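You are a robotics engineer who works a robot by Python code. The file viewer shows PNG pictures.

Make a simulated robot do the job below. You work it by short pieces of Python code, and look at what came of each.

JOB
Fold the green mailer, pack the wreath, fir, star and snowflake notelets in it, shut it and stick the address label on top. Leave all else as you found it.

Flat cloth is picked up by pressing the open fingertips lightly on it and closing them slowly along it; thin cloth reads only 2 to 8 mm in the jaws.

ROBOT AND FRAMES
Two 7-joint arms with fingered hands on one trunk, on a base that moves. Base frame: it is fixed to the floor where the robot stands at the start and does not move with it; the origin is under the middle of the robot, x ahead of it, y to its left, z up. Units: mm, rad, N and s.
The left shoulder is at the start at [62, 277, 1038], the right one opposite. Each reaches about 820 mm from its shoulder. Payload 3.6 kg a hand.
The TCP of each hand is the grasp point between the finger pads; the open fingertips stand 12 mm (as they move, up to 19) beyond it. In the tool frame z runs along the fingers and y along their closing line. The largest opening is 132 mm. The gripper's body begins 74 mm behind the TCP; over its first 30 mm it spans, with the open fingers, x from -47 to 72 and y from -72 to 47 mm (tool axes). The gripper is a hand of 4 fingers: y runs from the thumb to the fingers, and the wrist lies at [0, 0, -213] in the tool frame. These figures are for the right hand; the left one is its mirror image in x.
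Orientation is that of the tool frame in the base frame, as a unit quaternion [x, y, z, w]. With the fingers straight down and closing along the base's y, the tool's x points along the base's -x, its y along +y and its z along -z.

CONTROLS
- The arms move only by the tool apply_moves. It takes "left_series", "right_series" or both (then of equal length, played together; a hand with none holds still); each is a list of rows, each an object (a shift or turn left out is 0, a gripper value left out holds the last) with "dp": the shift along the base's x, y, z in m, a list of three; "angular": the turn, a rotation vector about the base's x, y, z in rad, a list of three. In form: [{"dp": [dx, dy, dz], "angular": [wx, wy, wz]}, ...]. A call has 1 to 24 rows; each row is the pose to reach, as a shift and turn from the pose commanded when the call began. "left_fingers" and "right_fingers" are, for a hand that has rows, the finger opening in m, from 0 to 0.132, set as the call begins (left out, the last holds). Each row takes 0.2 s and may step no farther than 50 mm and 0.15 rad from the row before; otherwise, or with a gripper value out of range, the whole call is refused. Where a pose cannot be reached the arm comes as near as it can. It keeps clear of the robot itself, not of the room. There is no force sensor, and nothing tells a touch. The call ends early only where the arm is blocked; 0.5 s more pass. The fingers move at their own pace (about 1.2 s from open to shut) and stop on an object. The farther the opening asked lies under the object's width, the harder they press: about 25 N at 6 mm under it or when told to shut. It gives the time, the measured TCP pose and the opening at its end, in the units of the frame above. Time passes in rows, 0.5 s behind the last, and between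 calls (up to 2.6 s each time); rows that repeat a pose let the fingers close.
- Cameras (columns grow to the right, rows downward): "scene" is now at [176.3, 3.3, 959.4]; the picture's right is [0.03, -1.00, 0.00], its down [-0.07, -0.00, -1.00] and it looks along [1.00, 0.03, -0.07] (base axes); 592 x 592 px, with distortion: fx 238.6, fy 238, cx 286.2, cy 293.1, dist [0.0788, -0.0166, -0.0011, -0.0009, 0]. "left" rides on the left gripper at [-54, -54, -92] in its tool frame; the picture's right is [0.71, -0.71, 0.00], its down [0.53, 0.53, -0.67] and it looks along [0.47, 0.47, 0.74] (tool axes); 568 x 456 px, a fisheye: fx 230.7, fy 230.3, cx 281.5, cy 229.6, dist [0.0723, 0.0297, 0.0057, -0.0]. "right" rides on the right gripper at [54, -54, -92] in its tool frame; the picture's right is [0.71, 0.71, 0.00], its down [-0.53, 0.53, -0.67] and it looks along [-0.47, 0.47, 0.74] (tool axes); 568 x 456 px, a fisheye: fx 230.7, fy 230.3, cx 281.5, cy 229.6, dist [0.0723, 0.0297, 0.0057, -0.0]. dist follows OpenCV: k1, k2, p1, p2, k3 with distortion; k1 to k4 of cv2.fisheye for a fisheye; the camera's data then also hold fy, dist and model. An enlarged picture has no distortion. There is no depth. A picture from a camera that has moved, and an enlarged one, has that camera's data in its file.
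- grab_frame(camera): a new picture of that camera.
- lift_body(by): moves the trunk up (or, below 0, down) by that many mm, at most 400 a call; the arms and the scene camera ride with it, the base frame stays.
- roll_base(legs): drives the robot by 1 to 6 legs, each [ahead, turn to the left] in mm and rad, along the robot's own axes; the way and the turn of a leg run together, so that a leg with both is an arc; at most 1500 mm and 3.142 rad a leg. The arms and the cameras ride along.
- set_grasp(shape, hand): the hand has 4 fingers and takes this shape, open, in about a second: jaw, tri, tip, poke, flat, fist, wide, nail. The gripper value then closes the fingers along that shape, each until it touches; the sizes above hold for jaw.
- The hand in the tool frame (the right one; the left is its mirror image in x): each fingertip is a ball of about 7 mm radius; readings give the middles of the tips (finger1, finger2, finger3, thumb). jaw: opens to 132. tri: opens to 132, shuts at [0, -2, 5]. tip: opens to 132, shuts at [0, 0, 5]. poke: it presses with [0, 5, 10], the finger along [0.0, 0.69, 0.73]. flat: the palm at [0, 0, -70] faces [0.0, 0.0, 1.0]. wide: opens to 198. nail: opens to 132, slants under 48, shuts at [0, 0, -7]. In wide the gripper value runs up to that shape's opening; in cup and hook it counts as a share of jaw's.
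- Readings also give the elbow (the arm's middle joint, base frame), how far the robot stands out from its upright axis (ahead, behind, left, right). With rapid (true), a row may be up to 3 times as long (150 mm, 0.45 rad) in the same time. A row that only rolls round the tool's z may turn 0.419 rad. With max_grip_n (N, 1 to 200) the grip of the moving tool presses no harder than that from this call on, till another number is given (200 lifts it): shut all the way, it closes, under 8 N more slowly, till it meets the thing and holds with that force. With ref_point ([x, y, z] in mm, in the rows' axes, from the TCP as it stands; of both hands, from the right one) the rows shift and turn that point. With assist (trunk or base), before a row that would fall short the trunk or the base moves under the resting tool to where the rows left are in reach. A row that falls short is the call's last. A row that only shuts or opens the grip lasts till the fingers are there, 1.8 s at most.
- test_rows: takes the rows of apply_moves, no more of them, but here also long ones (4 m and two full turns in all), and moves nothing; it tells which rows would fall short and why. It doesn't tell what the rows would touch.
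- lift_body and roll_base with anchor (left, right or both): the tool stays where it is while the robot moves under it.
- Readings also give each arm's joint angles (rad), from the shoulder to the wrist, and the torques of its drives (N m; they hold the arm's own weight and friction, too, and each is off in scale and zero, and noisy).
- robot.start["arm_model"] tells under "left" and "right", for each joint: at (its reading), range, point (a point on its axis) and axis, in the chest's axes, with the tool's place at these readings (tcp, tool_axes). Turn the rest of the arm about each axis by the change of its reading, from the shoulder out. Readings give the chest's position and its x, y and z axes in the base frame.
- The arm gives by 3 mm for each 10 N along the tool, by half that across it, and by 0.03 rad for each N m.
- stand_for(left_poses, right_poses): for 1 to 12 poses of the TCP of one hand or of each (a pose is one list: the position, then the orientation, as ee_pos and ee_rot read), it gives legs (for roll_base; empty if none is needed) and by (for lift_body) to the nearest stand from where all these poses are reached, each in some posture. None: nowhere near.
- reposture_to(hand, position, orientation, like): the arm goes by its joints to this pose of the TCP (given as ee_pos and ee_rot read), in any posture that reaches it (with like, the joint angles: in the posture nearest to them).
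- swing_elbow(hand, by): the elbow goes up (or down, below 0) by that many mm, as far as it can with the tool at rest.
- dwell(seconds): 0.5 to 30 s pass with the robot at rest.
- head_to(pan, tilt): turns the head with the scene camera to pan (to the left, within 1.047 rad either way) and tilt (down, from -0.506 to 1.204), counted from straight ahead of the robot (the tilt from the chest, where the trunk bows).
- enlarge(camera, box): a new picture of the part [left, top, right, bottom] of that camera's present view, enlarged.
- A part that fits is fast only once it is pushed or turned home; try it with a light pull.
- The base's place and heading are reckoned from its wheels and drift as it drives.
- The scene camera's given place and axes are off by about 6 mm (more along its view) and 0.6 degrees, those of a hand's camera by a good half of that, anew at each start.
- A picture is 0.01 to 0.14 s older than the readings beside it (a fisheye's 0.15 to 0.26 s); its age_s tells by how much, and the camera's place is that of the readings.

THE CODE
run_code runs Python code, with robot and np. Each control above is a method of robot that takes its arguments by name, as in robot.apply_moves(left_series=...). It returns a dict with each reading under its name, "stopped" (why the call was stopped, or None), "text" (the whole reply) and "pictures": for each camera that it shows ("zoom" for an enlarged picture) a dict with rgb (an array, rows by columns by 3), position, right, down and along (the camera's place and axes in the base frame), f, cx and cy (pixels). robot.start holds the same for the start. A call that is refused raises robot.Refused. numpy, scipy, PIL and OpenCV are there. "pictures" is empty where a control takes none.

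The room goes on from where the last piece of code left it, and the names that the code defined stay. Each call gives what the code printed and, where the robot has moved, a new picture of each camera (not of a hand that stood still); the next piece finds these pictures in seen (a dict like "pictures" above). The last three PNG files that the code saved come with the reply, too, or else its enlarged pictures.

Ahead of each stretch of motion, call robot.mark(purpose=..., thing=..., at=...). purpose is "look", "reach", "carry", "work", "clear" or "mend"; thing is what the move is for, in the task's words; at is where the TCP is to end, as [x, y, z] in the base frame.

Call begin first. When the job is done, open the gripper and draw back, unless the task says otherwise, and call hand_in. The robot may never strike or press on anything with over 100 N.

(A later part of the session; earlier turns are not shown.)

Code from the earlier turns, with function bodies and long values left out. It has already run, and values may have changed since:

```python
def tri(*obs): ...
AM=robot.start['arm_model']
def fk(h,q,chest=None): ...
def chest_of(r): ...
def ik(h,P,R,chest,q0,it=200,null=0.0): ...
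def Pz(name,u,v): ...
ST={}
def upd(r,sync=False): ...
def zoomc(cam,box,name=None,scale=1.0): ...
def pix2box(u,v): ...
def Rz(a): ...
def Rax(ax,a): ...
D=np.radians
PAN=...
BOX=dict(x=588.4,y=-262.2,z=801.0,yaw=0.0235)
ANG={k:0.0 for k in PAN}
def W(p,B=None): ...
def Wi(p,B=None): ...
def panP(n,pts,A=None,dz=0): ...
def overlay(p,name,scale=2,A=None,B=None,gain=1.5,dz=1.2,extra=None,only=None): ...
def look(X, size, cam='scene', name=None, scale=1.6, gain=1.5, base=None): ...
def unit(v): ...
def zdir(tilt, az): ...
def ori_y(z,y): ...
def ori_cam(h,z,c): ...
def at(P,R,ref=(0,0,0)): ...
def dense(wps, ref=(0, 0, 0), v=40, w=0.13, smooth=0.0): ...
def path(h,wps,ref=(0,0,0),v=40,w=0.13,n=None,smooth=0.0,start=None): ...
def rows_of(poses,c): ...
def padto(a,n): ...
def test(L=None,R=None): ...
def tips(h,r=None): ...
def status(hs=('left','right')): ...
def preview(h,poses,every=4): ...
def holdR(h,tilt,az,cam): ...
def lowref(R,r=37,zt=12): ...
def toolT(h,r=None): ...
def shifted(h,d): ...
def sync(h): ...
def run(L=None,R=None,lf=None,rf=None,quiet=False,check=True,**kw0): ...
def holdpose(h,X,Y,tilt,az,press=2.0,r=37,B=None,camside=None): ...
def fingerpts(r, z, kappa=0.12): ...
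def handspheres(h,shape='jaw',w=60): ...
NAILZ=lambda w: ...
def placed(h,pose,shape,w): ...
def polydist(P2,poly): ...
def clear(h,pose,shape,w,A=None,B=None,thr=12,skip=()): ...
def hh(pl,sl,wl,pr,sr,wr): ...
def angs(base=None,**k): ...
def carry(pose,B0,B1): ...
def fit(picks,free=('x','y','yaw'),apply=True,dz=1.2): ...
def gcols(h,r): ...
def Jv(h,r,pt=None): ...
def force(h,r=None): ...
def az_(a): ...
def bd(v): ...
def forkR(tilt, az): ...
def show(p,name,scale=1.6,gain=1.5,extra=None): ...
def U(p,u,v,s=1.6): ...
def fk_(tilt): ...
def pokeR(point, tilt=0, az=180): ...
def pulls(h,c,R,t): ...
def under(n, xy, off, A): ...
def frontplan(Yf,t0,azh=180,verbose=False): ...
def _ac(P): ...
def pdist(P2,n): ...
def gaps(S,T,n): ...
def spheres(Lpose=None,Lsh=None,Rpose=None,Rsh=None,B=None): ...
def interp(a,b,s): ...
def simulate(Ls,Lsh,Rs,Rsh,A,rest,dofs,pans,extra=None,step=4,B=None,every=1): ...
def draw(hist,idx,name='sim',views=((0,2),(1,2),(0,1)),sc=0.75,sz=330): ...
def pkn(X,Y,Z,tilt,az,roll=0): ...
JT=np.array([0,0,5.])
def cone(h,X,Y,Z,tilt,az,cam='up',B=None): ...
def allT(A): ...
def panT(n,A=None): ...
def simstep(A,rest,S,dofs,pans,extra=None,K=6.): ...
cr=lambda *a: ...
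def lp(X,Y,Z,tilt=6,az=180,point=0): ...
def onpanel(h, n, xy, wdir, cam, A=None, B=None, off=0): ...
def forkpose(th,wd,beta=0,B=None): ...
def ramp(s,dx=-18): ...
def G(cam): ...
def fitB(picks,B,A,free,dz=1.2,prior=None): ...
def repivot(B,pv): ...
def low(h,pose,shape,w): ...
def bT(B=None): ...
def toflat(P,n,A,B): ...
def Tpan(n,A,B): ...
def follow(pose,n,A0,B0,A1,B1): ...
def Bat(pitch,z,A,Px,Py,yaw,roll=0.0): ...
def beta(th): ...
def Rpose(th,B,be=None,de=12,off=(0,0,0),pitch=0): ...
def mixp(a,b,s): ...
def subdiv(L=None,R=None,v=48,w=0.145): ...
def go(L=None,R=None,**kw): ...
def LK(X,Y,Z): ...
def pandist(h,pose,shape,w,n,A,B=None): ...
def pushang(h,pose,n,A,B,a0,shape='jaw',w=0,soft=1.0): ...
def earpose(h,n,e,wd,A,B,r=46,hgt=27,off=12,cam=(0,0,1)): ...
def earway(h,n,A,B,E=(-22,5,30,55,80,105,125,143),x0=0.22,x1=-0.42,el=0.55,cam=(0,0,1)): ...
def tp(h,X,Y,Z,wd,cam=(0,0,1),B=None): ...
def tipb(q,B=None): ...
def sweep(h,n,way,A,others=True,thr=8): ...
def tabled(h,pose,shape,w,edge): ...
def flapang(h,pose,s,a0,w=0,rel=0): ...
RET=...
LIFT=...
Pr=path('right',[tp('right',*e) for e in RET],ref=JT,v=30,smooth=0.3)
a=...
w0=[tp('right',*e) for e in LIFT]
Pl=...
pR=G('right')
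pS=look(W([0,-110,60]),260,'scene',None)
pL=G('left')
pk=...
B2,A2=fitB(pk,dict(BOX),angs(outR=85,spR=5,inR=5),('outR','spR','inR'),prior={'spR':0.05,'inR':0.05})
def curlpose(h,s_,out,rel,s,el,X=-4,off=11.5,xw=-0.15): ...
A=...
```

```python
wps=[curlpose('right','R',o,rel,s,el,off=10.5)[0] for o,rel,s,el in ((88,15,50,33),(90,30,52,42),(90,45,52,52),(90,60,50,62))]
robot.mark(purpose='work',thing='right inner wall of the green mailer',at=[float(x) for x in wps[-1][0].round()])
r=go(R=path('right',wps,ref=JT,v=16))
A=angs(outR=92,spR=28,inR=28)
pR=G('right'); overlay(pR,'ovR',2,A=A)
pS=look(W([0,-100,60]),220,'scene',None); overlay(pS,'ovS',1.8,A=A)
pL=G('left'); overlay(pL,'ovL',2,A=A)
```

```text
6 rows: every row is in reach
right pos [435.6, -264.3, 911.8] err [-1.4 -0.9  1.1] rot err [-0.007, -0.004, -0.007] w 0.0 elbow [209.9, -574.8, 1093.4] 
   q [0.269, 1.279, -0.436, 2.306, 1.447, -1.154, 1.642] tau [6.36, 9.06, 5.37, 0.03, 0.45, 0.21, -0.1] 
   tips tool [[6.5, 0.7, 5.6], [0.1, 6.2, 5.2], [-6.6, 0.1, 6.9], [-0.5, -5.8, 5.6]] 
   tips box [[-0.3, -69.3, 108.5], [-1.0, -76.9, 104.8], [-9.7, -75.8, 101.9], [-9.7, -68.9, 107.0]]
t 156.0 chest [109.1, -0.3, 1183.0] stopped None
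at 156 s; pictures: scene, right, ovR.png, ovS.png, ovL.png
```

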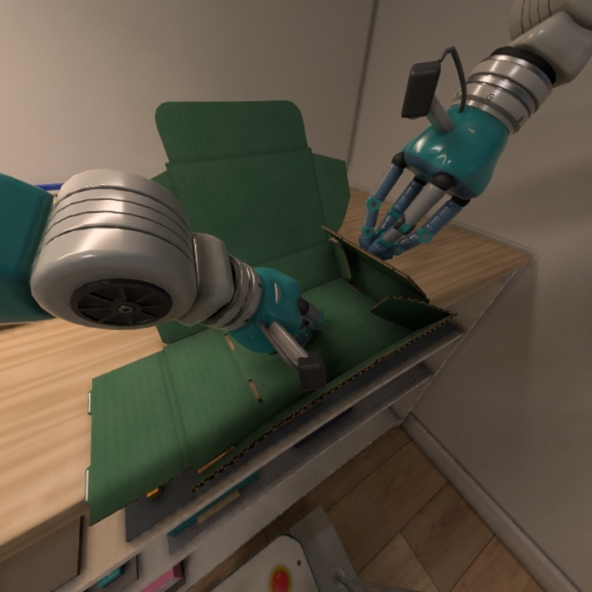

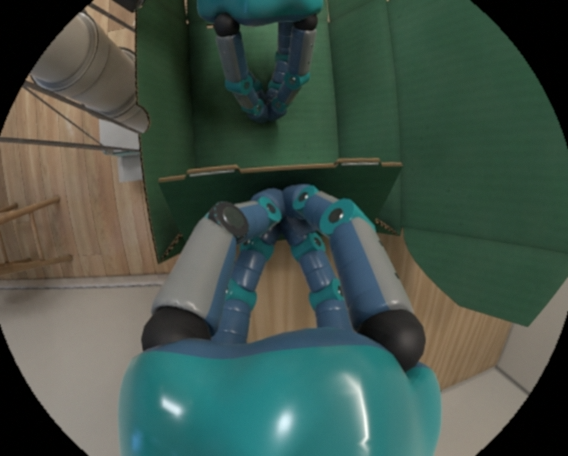

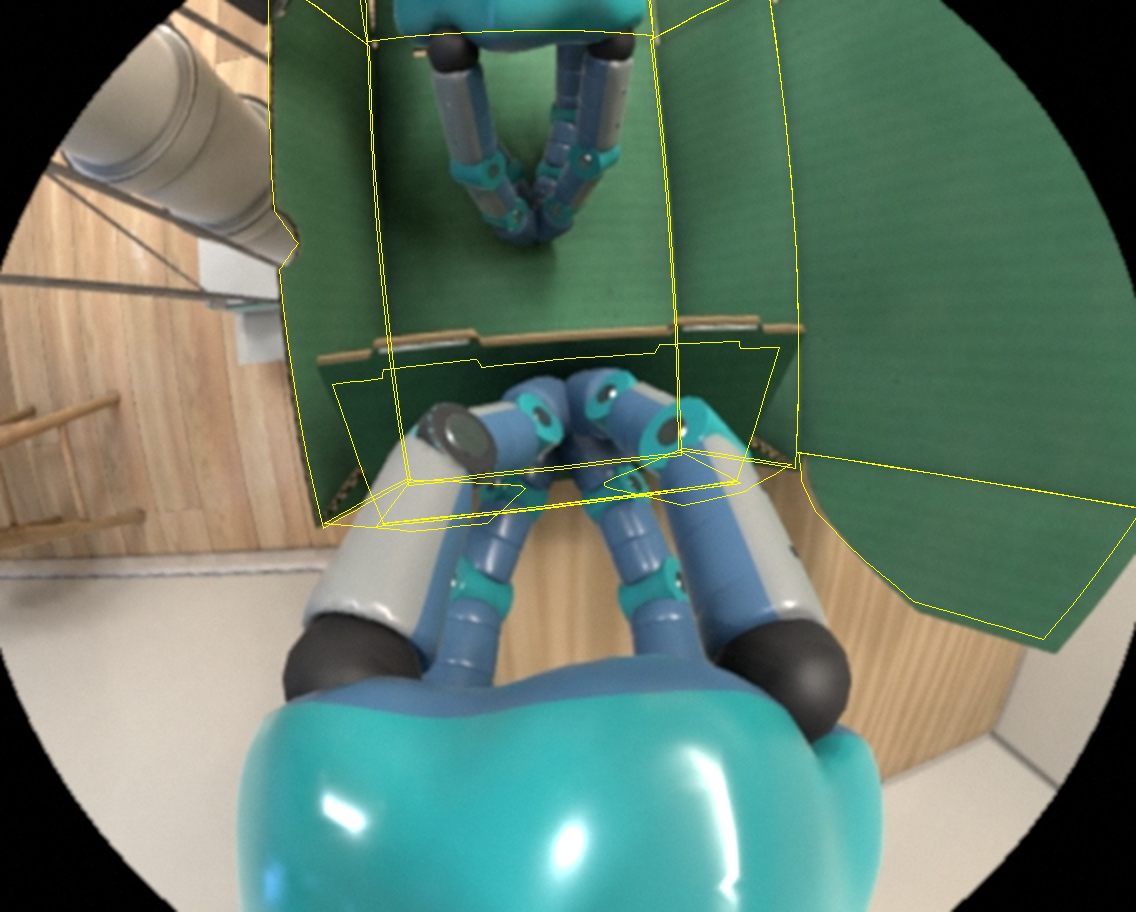

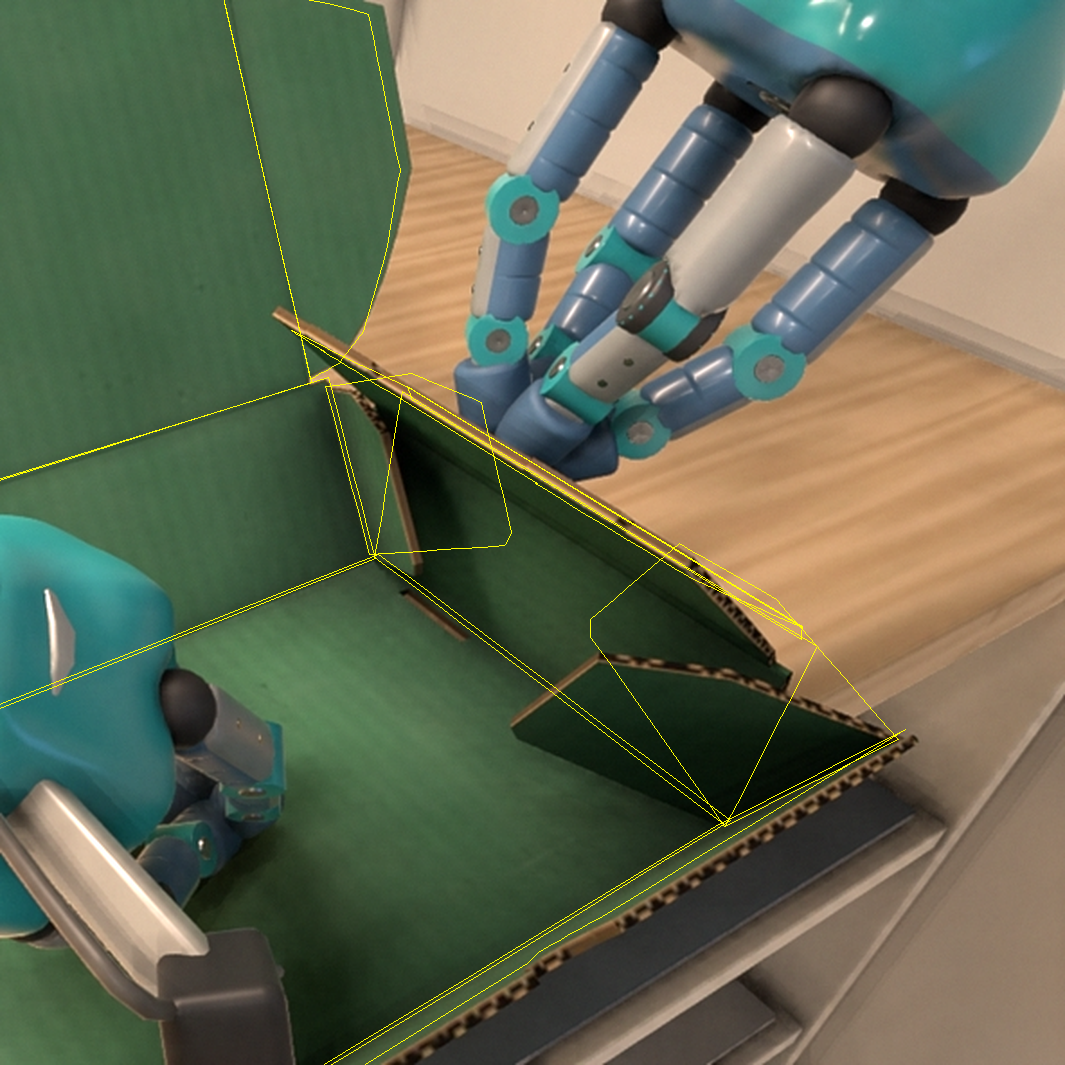

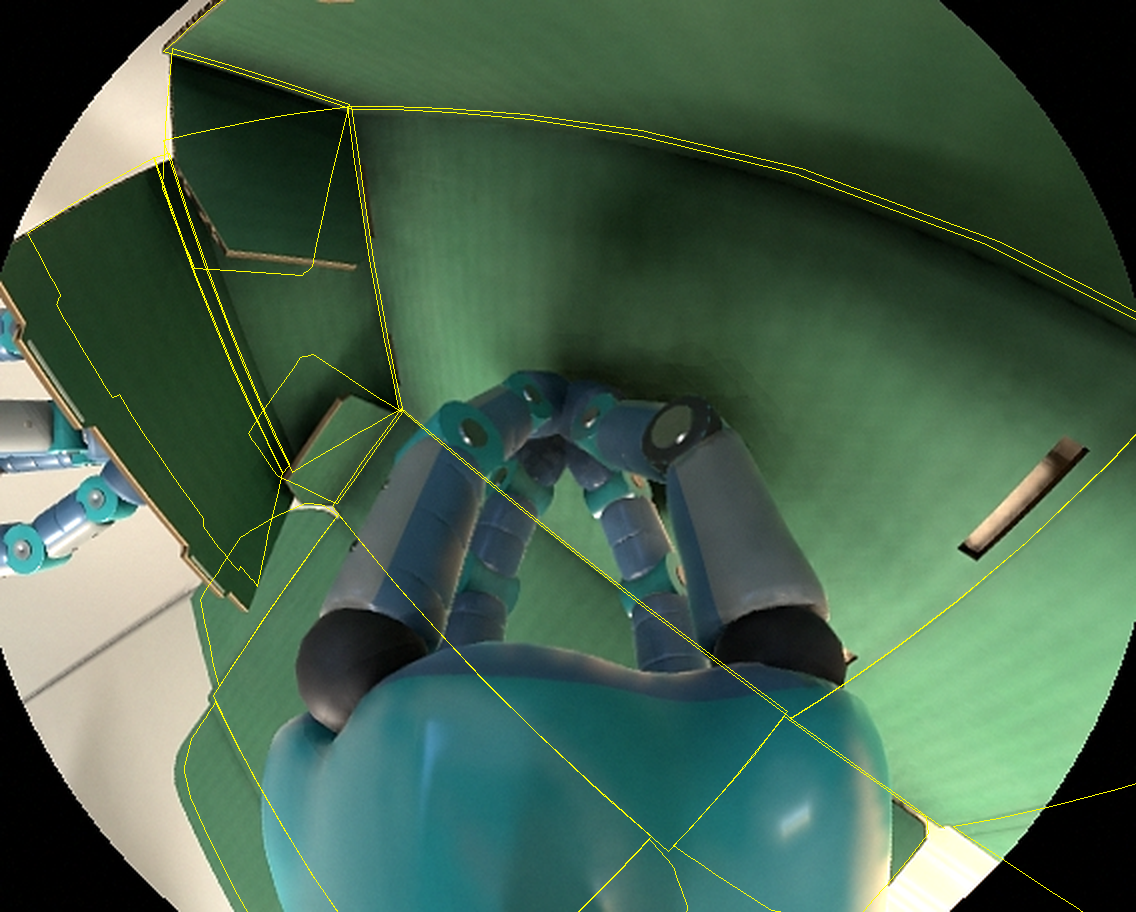

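```python
pk=[(pS,276,313,1.8,'inR',(65,-247.7),0),(pS,693,563,1.8,'inR',(-65,-247.7),0),(pS,790,675,1.8,'outR',(-72,-179),0),(pS,773,660,1.8,'inR',(-68,-186),0),
    (pS,602,657,1.8,'efR',(-118.4,-177),0),(pS,512,727,1.8,'efR',(-78,-177),0),(pS,388,432,1.8,'ebR',(118.4,-177),0),(pS,419,566,1.8,'ebR',(78,-177),0),(pS,914,738,1.8,'front',(-135.7,-110.5),0),(pS,311,380,1.8,'back',(137.4,-102.8)),
    (pL,246,609,2,'inR',(65,-247.7),0),(pL,228,254,2,'efR',(-118.4,-177),0),(pL,355,267,2,'efR',(-78,-177),0),(pL,341,399,2,'ebR',(78,-177),0),(pR,318,360,2,'inR',(-65,-247.7),0),(pR,803,328,2,'inR',(65,-247.7),0)]
B2,A2=fitB(pk,dict(BOX),angs(outR=105,spR=10,inR=10,efR=120,ebR=120),('outR','spR','inR','efR','ebR','front','back'),prior={'spR':0.02,'inR':0.02})
print(pandist('right',toolT('right'),'jaw',0,'inR',A2))
z3=look(W([-68,-95,66]),50,'scene',None); overlay(z3,'z3',1.6,A=A2,only=['outR','spR','inR','efR'],gain=2)
```

```text
{'outR': 103.0, 'spR': 38.3, 'inR': -4.6, 'efR': 130.7, 'ebR': 116.7, 'front': 66.1, 'back': 55.6} res mm [1.  1.9 1.9 2.8 1.4 1.7 0.7 0.7 1.2 1.  0.1 2.1 2.3 1.6 1.  2.5]
(np.float64(3.180902857877493), 'th', array([ -10.3, -230.9,  -11.7]))
at 156 s; pictures: z3.png
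```

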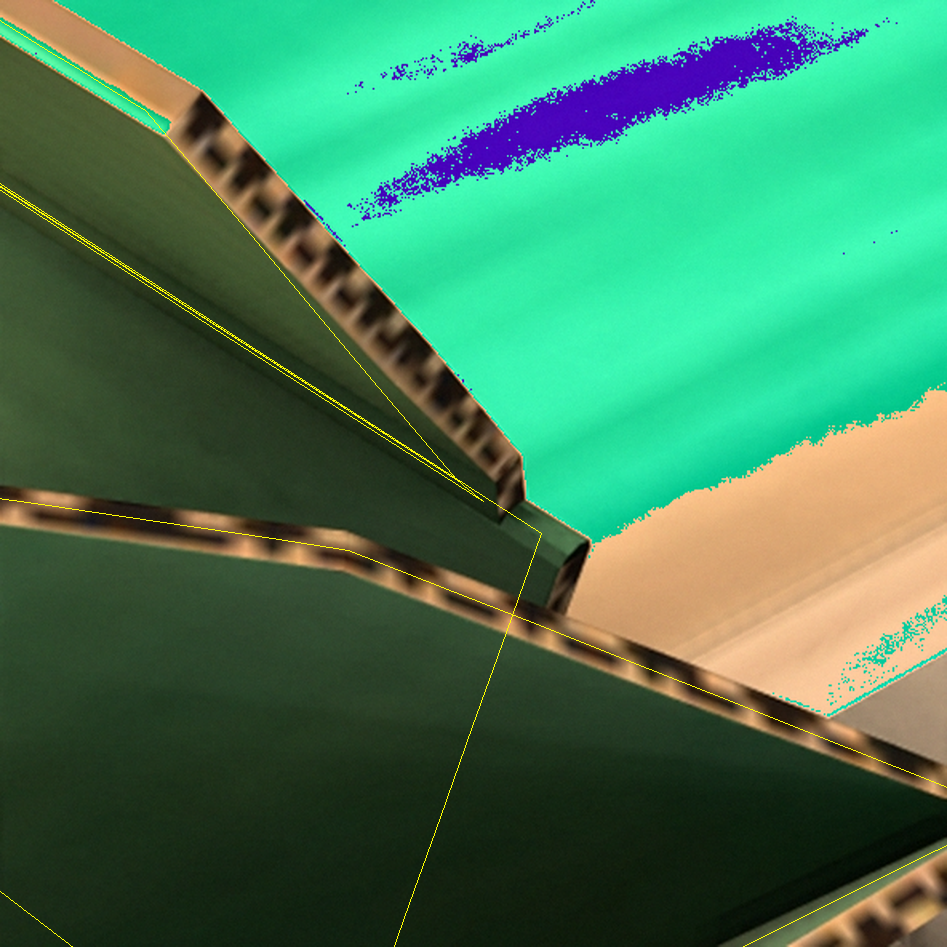

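```python
def sidep(h,Y,Z,el,X=-4,xw=-0.15):
    sy=1 if h=='left' else -1; e=D(el); return tp(h,X,sy*abs(Y),Z,(xw,sy*np.cos(e),np.sin(e)),cam=(0,-sy*np.sin(e),np.cos(e)))
wps=[sidep('right',65.5,112.5,62),sidep('right',62,102,66),sidep('right',59,92,72),sidep('right',57,83,78)]
r=go(R=wps)
A=angs(outR=97,spR=38,inR=38,efR=115,ebR=110)
pR=G('right'); overlay(pR,'ovR',2,A=A)
pS=look(W([0,-100,60]),220,'scene',None); overlay(pS,'ovS',1.8,A=A)
pL=G('left'); overlay(pL,'ovL',2,A=A)
print(force('right'))
```

```text
4 rows: every row is in reach
right pos [435.0, -247.1, 888.8] err [-1.2  0.1 -0. ] rot err [-0.005, -0.008, 0.0] w 0.0 elbow [264.9, -544.5, 1068.4] 
   q [0.496, 1.126, -0.674, 2.372, 1.138, -1.456, 1.904] tau [8.06, 7.96, 4.67, -0.32, 0.09, -0.25, -0.01] 
   tips tool [[6.5, 0.7, 5.6], [0.7, 5.0, 5.4], [-6.6, -0.2, 6.0], [-0.5, -5.8, 5.6]] 
   tips box [[-0.0, -52.9, 84.0], [-1.1, -59.9, 82.6], [-9.7, -61.0, 80.3], [-9.5, -52.9, 82.5]]
t 157.3 chest [109.0, -0.1, 1183.0] stopped None
[-0.9  0.5  4.3]
at 157 s; pictures: scene, right, ovR.png, ovS.png, ovL.png
```

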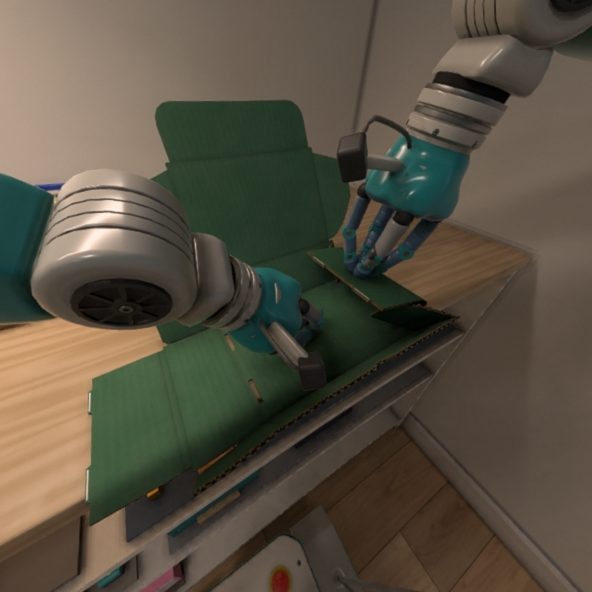

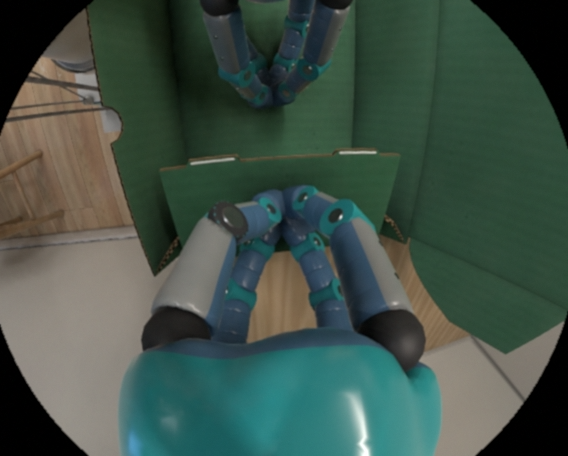

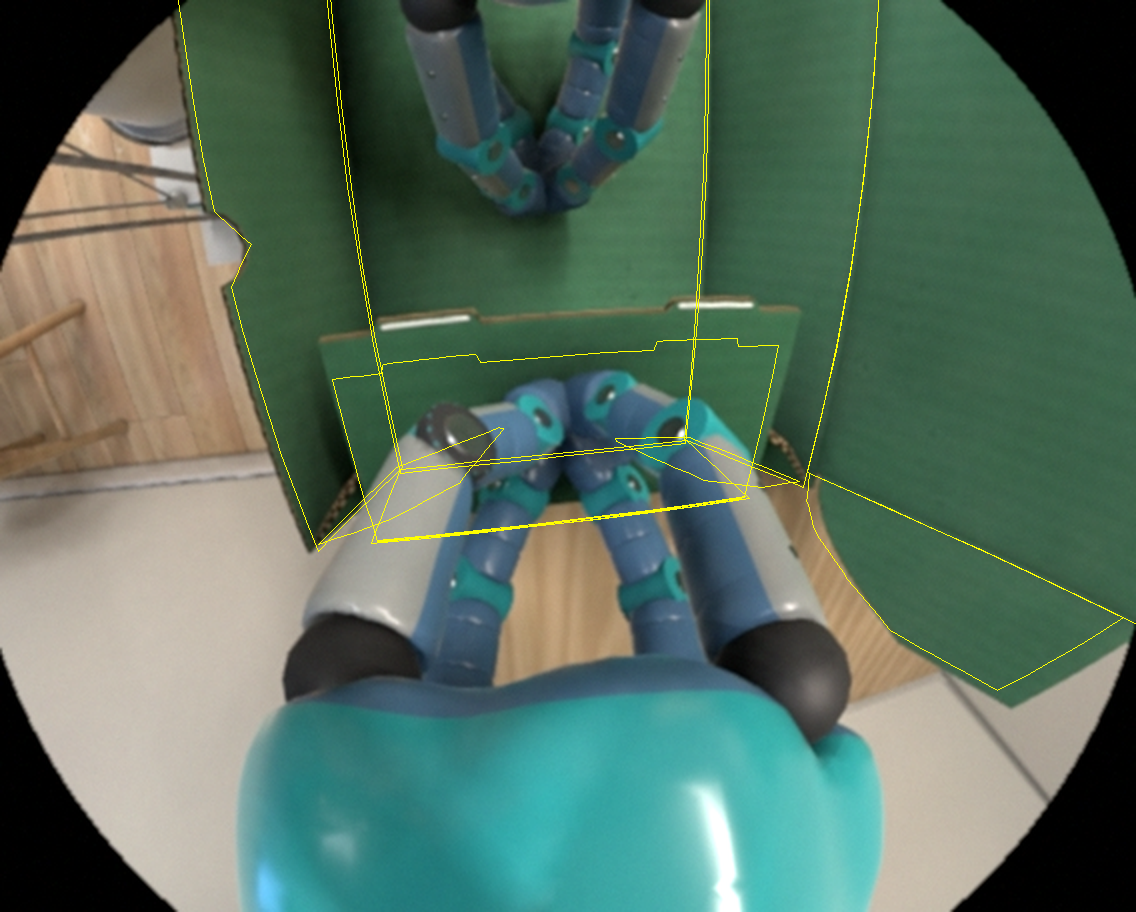

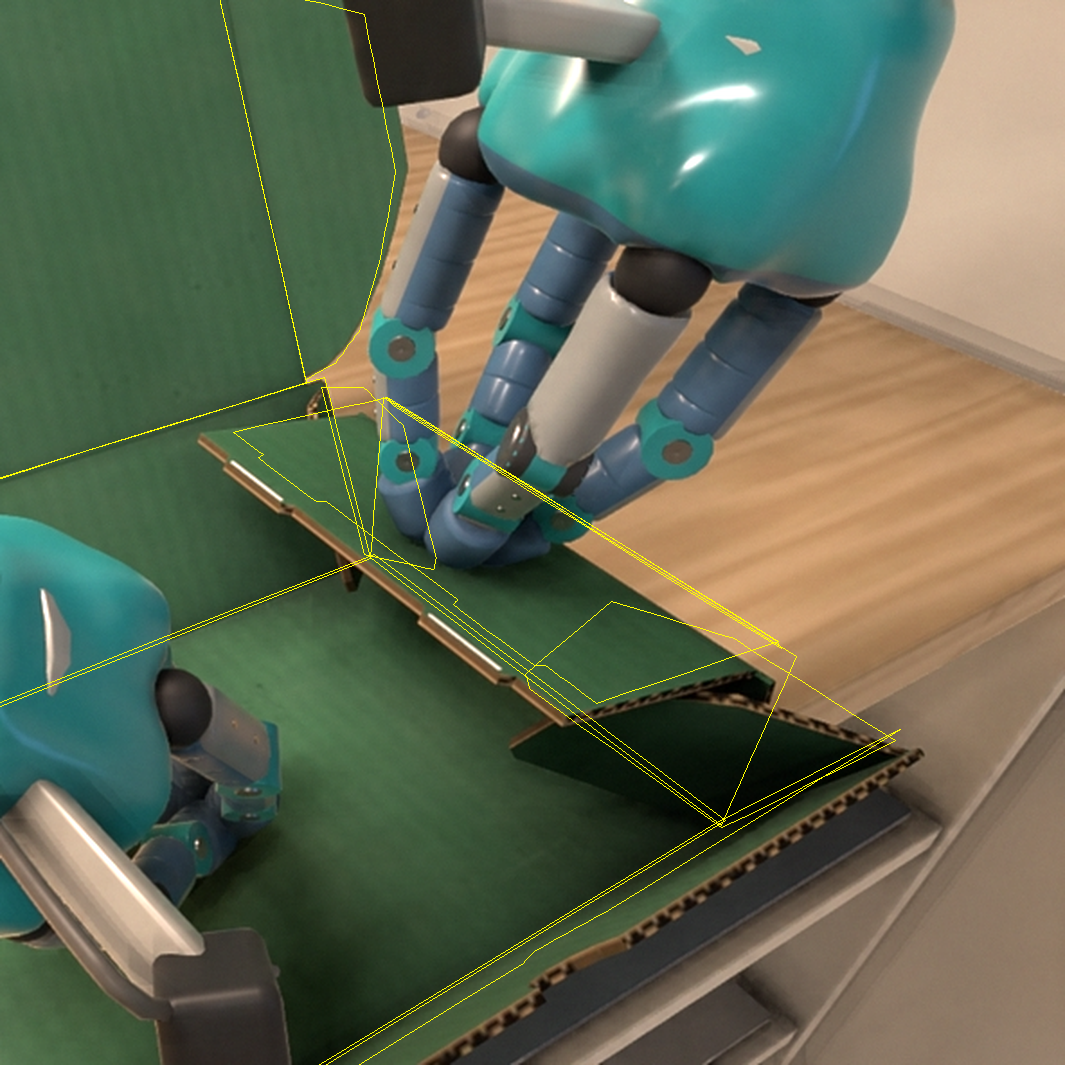

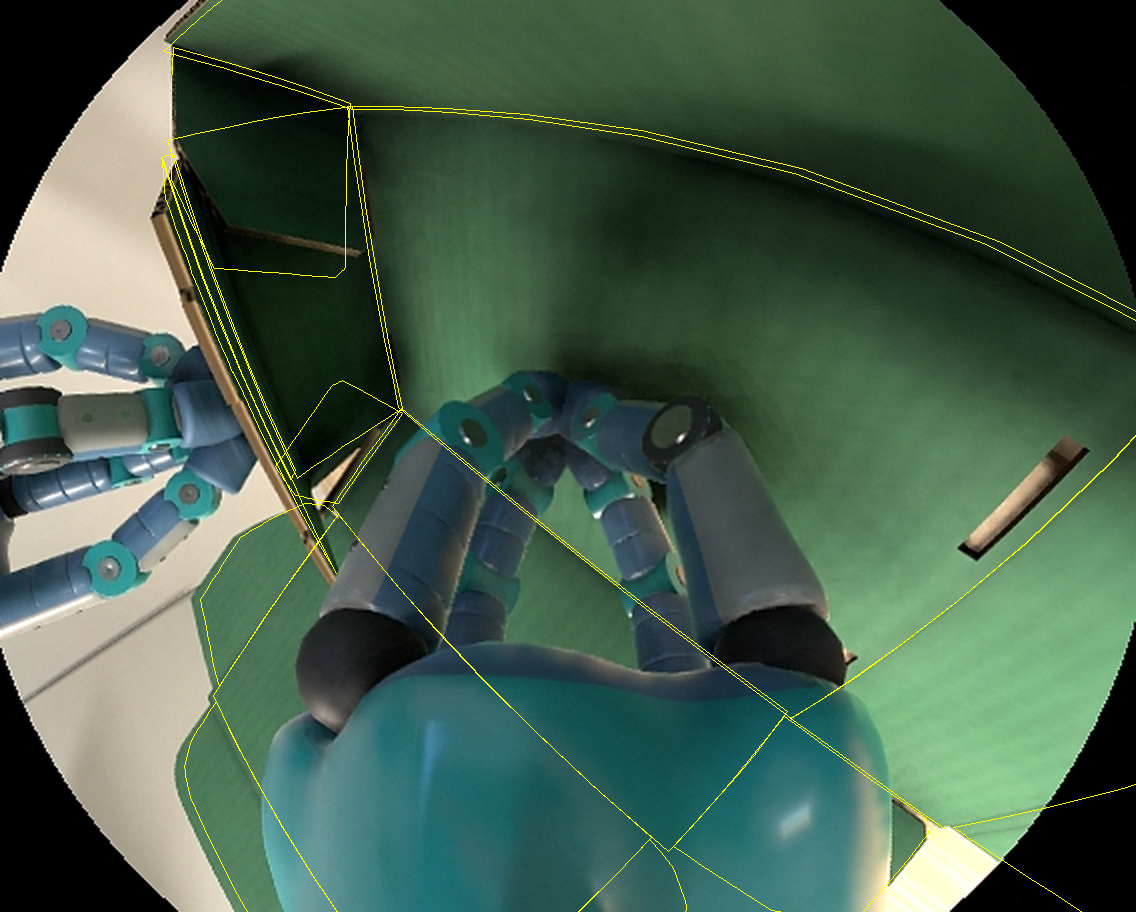

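```python
pk=[(pS,201,437,1.8,'inR',(65,-247.7),0),(pS,565,722,1.8,'inR',(-65,-247.7),0),(pS,773,686,1.8,'outR',(-72,-179),0),(pS,742,678,1.8,'inR',(-68,-186),0),
    (pS,512,746,1.8,'efR',(-78,-177),0),(pS,352,588,1.8,'ebR',(76,-175),0),(pS,920,751,1.8,'front',(-135.7,-110.5),0),(pS,305,381,1.8,'back',(137.4,-102.8)),
    (pL,156,217,2,'inR',(-65,-247.7),0),(pL,228,230,2,'efR',(-118.4,-177),0),(pL,360,254,2,'efR',(-78,-177),0),(pL,379,430,2,'ebR',(78,-177),0),(pR,320,342,2,'inR',(-65,-247.7),0),(pR,800,310,2,'inR',(65,-247.7),0),(pR,312,551,2,'front',(-135.7,-110.5),0)]
B2,A2=fitB(pk,dict(BOX),angs(outR=110,spR=27,inR=27,efR=135,ebR=135),('outR','spR','inR','efR','ebR','front','back'),prior={'spR':0.05,'inR':0.05})
print(pandist('right',toolT('right'),'jaw',0,'inR',A2), toflat(tips('right'),'inR',A2,BOX))
for n in ('efR','ebR'): print(n,panP(n,PAN[n][3],A2).round().tolist())
print('in',panP('inR',[(0,-179),(0,-185),(0,-247.7)],A2).round(1).tolist())
print(AM['right']['range'])
for out,rel in ((110,56),(105,75),(100,95),(95,115),(92,135),(91,150),(90,165),(90,180)):
    A=angs(outR=out,spR=rel/2,inR=rel/2); print(out,rel,[under('inR',(0,-185-s),7.5,A)[1:].round(1).tolist() for s in (36,42,48)],'spine',panP('spR',[(0,-179),(0,-185)],A)[:,1:].round(1).tolist(),'edge',panP('inR',[(0,-250.3)],A)[0,1:].round(1))
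```

```text
{'outR': 107.7, 'spR': 46.2, 'inR': 13.3, 'efR': 135.9, 'ebR': 133.9, 'front': 63.6, 'back': 54.8} res mm [1.1 2.1 2.3 2.1 2.2 1.3 1.9 0.7 1.  1.4 1.7 1.5 0.6 3.  0.9]
(np.float64(0.8628498773438691), 'th', array([ -10.1, -223.7,   -9.4])) [[  -0.  -222.9  -10.3]
 [  -1.1 -215.8  -10.5]
 [  -9.7 -214.2   -8.6]
 [  -9.5 -222.5   -8.9]]
efR [[-73.0, -110.0, 2.0], [-34.0, -66.0, 21.0], [-33.0, -63.0, 26.0], [-51.0, -63.0, 62.0], [-73.0, -81.0, 66.0], [-99.0, -110.0, 55.0]]
ebR [[73.0, -110.0, 2.0], [36.0, -67.0, 28.0], [36.0, -64.0, 33.0], [60.0, -64.0, 66.0], [82.0, -82.0, 66.0], [108.0, -110.0, 51.0]]
in [[0.0, -93.4, 64.2], [0.0, -87.6, 65.5], [0.0, -26.4, 79.4]]
[[-1.15192, 2.96706], [-0.40143, 2.56563], [-2.56563, 2.56563], [0.03491, 2.51327], [-2.86234, 2.86234], [-2.00713, 2.00713], [-3.00197, 3.00197]]
110 56 [[-52.9, 82.0], [-47.0, 83.5], [-41.2, 84.9]] spine [[-90.4, 62.0], [-86.0, 66.0]] edge [-22.6  81.8]
105 75 [[-55.2, 74.9], [-49.2, 74.9], [-43.2, 74.9]] spine [[-95.9, 63.8], [-91.2, 67.4]] edge [-25.9  67.4]
100 95 [[-59.8, 66.1], [-54.0, 64.6], [-48.2, 63.0]] spine [[-101.5, 65.0], [-96.5, 68.2]] edge [-33.4  51.3]
95 115 [[-67.0, 57.0], [-61.8, 54.0], [-56.6, 51.0]] spine [[-107.2, 65.7], [-101.9, 68.5]] edge [-45.4  35.9]
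92 135 [[-75.0, 46.8], [-70.9, 42.5], [-66.9, 38.1]] spine [[-110.7, 66.0], [-105.1, 68.1]] edge [-60.5  20.3]
91 150 [[-82.0, 39.6], [-79.1, 34.3], [-76.2, 29.1]] spine [[-111.8, 66.0], [-106.0, 67.4]] edge [-74.4  10.3]
90 165 [[-90.5, 34.0], [-88.9, 28.2], [-87.4, 22.4]] spine [[-113.0, 66.0], [-107.1, 66.8]] edge [-90.2   3.7]
90 180 [[-99.5, 30.0], [-99.5, 24.0], [-99.5, 18.0]] spine [[-113.0, 66.0], [-107.0, 66.0]] edge [-107.     0.7]
at 157 s; pictures: none, as the robot has not moved
```

```python
ANG.update({k:A2[k] for k in ('outR','spR','inR','efR','ebR','front','back')})
wps=[]
for out,rel,el in ((103,61,77),(96,61,75),(90,60,73),(87,59,72)):
    A=angs(outR=out,spR=rel/2,inR=rel/2); P=under('inR',(-4,-185-33),10.3,A); wps.append(sidep('right',P[1],P[2],el)); print(P.round(1))
robot.mark(purpose='work',thing='right side wall of the green mailer, eased back upright',at=[float(x) for x in wps[-1][0].round()])
r=go(R=wps)
A=angs(outR=88,spR=30,inR=30,efR=105,ebR=108)
pR=G('right'); overlay(pR,'ovR',2,A=A)
pS=look(W([0,-100,60]),220,'scene',None); overlay(pS,'ovS',1.8,A=A)
pL=G('left'); overlay(pL,'ovL',2,A=A)
print(force('right'))
```

```text
[ -4.  -65.1  87.7]
[ -4.  -76.2  92.8]
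[ -4.  -86.6  96.6]
[ -4.  -92.2  98.3]
4 rows: every row is in reach
right pos [436.4, -284.0, 903.5] err [-1.6 -1.2 -0.5] rot err [-0.001, -0.003, -0.001] w 0.0 elbow [221.8, -571.7, 1100.9] 
   q [0.349, 1.297, -0.515, 2.33, 1.333, -1.262, 1.714] tau [8.2, 9.01, 6.32, 0.18, 0.09, 0.37, -0.04] 
   tips tool [[6.5, 0.7, 5.6], [0.7, 5.0, 5.4], [-6.6, -0.2, 6.0], [-0.5, -5.8, 5.6]] 
   tips box [[-0.5, -89.4, 99.2], [-1.6, -96.2, 97.1], [-10.3, -97.1, 94.8], [-10.0, -89.3, 97.7]]
t 158.5 chest [109.1, -0.3, 1183.0] stopped None
[-1.5 -0.7 -1.3]
at 158 s; pictures: scene, right, ovR.png, ovS.png, ovL.png
```

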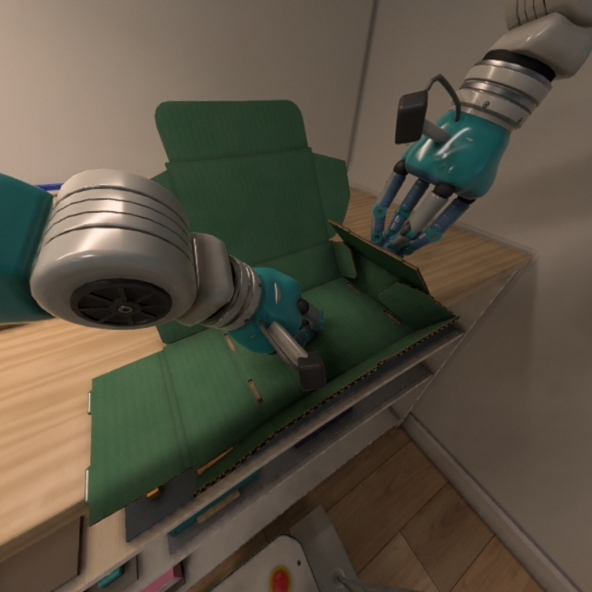

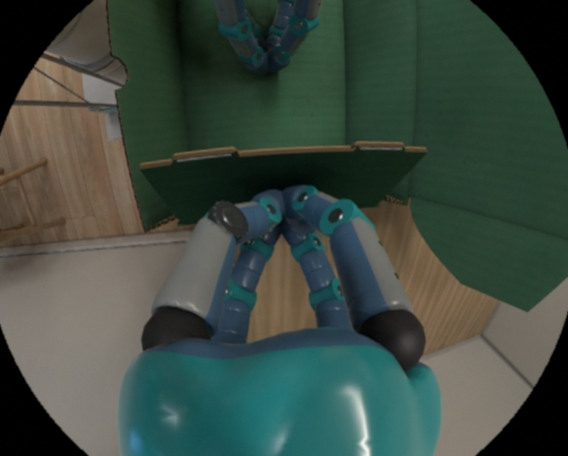

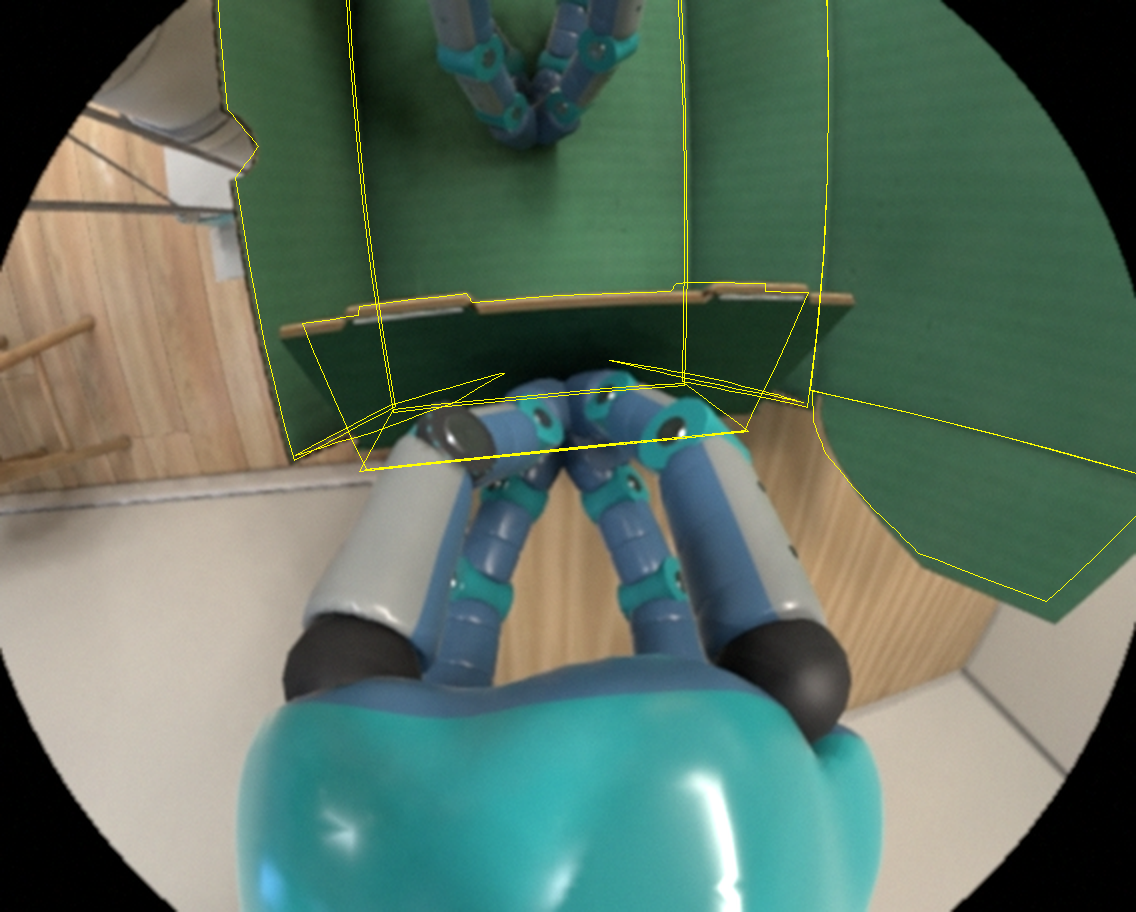

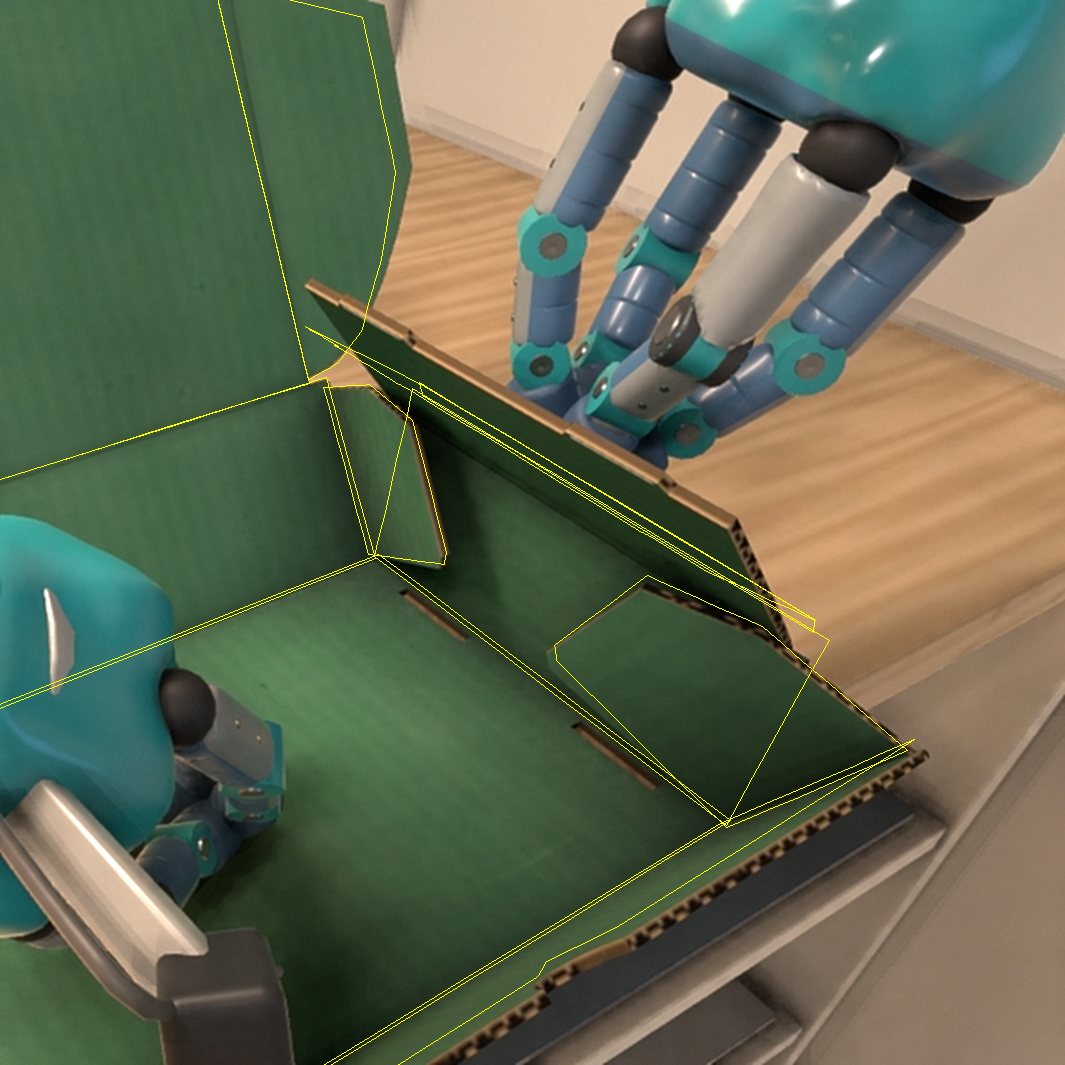

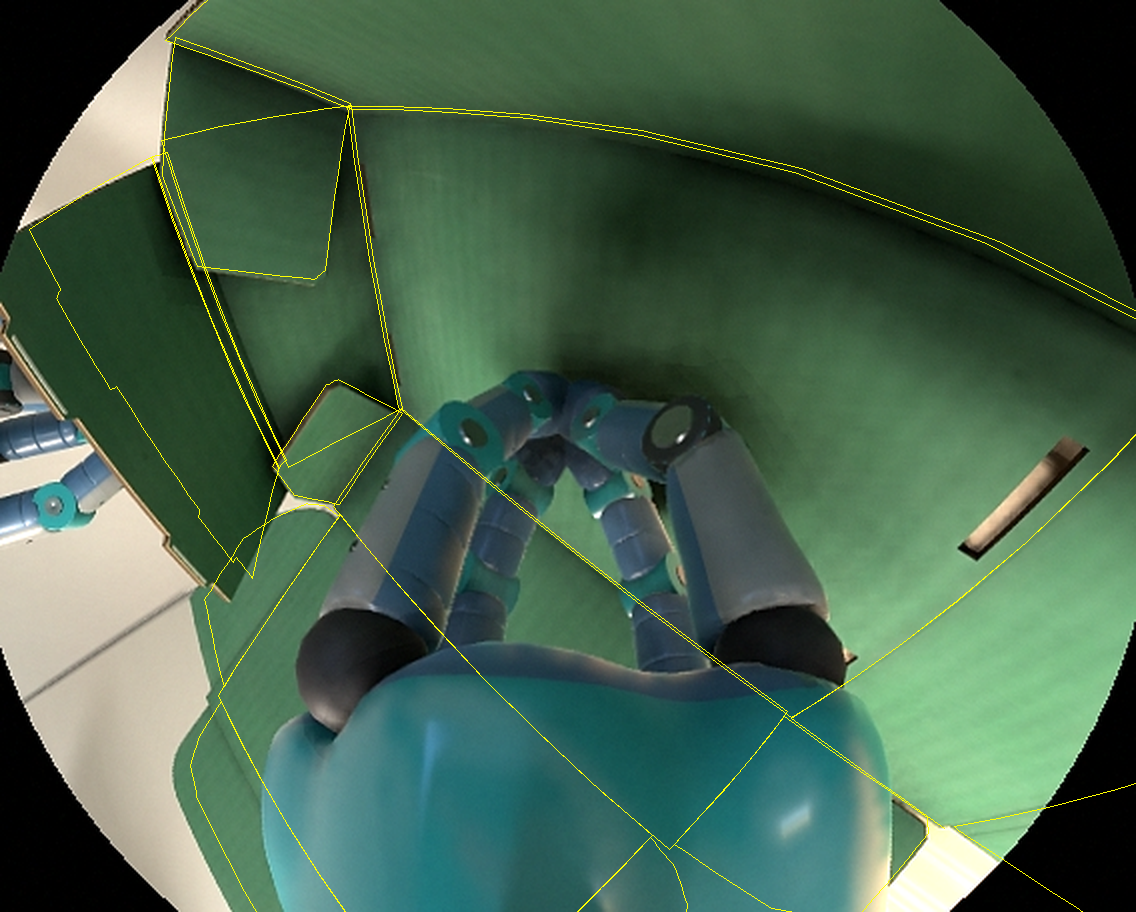

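```python
pk=[(pS,307,284,1.8,'inR',(65,-247.7),0),(pS,736,523,1.8,'inR',(-65,-247.7),0),(pS,790,643,1.8,'inR',(-68,-188),0),
    (pS,645,585,1.8,'efR',(-118.4,-177),0),(pS,549,655,1.8,'efR',(-78,-177),0),(pS,415,422,1.8,'ebR',(118.4,-177),0),(pS,447,552,1.8,'ebR',(78,-177),0),(pS,926,755,1.8,'front',(-135.7,-110.5),0),(pS,309,381,1.8,'back',(137.4,-102.8)),
    (pS,385,4,1.8,'dR',(248,-158)),(pL,229,600,2,'inR',(65,-247.7),0),(pR,282,333,2,'inR',(-65,-247.7),0),(pR,852,299,2,'inR',(65,-247.7),0),(pR,294,461,2,'front',(-135.7,-110.5),0),(pR,1057,623,2,'dR',(248,-158)),(pL,196,590,2,'dR',(248,-158))]
B2,A2=fitB(pk,dict(BOX),angs(outR=95,spR=18,inR=18,efR=105,ebR=105),('outR','spR','inR','efR','ebR','front','back','lid','dR'),prior={'spR':0.05,'inR':0.05,'dR':0.1})
ANG.update(A2); print(toflat(tips('right'),'inR',ANG,BOX).mean(0))
def Lf(X,Y,Z,tilt=42,az=92): return cone('left',X,Y,Z,tilt,az,'ccw')
wp=[Lf(-8,8,45,42,95),Lf(-40,-12,88),Lf(-92,-22,88),Lf(-95,-30,50)]
N1=path('left',wp,ref=JT,v=32,smooth=0.3); N2=[Lf(-86,-30,51),Lf(-76,-30,52),Lf(-68,-30,52)]; N3=[Lf(-74,-26,62),Lf(-78,-14,88)]
for q in N1: print(tipb(q).round(),clear('left',q,'jaw',30,thr=8),hh(q,'jaw',30,ST['cmd_right'],'jaw',0))
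a=int(ANG['front'])
for q in N2+N3:
    a=pushang('left',q,'front',ANG,BOX,60,w=30); print(tipb(q).round(),'front',a,pandist('left',q,'jaw',30,'front',angs(front=a)),{k:v for k,v in clear('left',q,'jaw',30,A=angs(front=a),thr=8).items() if k[:2]!='fr'},hh(q,'jaw',30,ST['cmd_right'],'jaw',0))
preview('left',N1+N2+N3,3); test(L=N1+N2+N3)
```

```text
{'outR': 97.7, 'spR': 32.9, 'inR': 1.5, 'efR': 110.3, 'ebR': 108.8, 'front': 62.3, 'back': 55.4, 'lid': 5.7, 'dR': 5.9} res mm [0.9 1.6 2.8 0.6 0.5 0.1 0.6 1.3 0.7 2.1 2.  0.9 3.1 1.5 6.  4.3]
[  -5.6 -210.1  -12.9]
[-5. 10. 28.] {} (82.9, 'f1', 'th')
[-14.   4.  52.] {} (71.0, 'f1', 'th')
[-29.  -5.  73.] {} (58.3, 'f2', 'th')
[-49. -13.  88.] {} (46.4, 'f2', 'th')
[-76. -19.  88.] {} (42.7, 'f2', 'th')
[-93. -24.  77.] {'front:th': 3.6} (44.1, 'f2', 'th')
[-95. -30.  50.] {'front:f1': 0.9, 'front:f3': 3.0, 'front:th': 7.5} (49.7, 'f2', 'th')
[-86. -30.  51.] front 70 (np.float64(-0.9815904636212498), 'f1', array([-139.7,  -42.1,   -6.4])) {} (46.1, 'f2', 'th')
[-76. -30.  52.] front 80 (np.float64(-0.41152328338471933), 'f1', array([-136.8,  -42.1,   -8. ])) {} (42.6, 'f2', 'th')
[-68. -30.  52.] front 87 (np.float64(-0.6381055122143382), 'f1', array([-134.9,  -42.1,   -7.9])) {} (40.9, 'f2', 'th')
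[-74. -26.  62.] front 79 (np.float64(-0.723448770064482), 'th', array([-126.1,  -15. ,   -7.8])) {} (42.1, 'f2', 'th')
[-78. -14.  88.] front 60 (np.float64(17.28861626091826), 'th', array([-150.2,   -3. ,   19.8])) {} (47.9, 'f2', 'th')
0 tcp [ 432. -176.  832.] q [1.21, 0.17, -1.56, 1.6, -2.31, 0.66, -1.88] elbow [ 430.  244. 1067.] wrist [413. -35. 991.] err 0.0 0.0
3 tcp [ 390. -202.  892.] q [1.3, 0.12, -1.49, 1.73, -2.29, 0.8, -1.8] elbow [ 437.  220. 1093.] wrist [ 378.  -60. 1050.] err 0.0 0.0
6 tcp [ 344. -220.  855.] q [1.21, 0.0, -1.56, 1.69, -2.46, 0.83, -1.7] elbow [ 415.  195. 1058.] wrist [ 332.  -78. 1013.] err 0.0 0.0
9 tcp [ 371. -219.  857.] q [1.24, 0.03, -1.55, 1.64, -2.38, 0.77, -1.76] elbow [ 422.  200. 1069.] wrist [ 359.  -77. 1015.] err 0.0 0.0
11 tcp [ 361. -204.  893.] q [1.28, 0.09, -1.5, 1.79, -2.37, 0.86, -1.71] elbow [ 432.  213. 1085.] wrist [ 348.  -62. 1051.] err 0.0 0.0
12 rows: every row is in reach
at 158 s; pictures: scene
```

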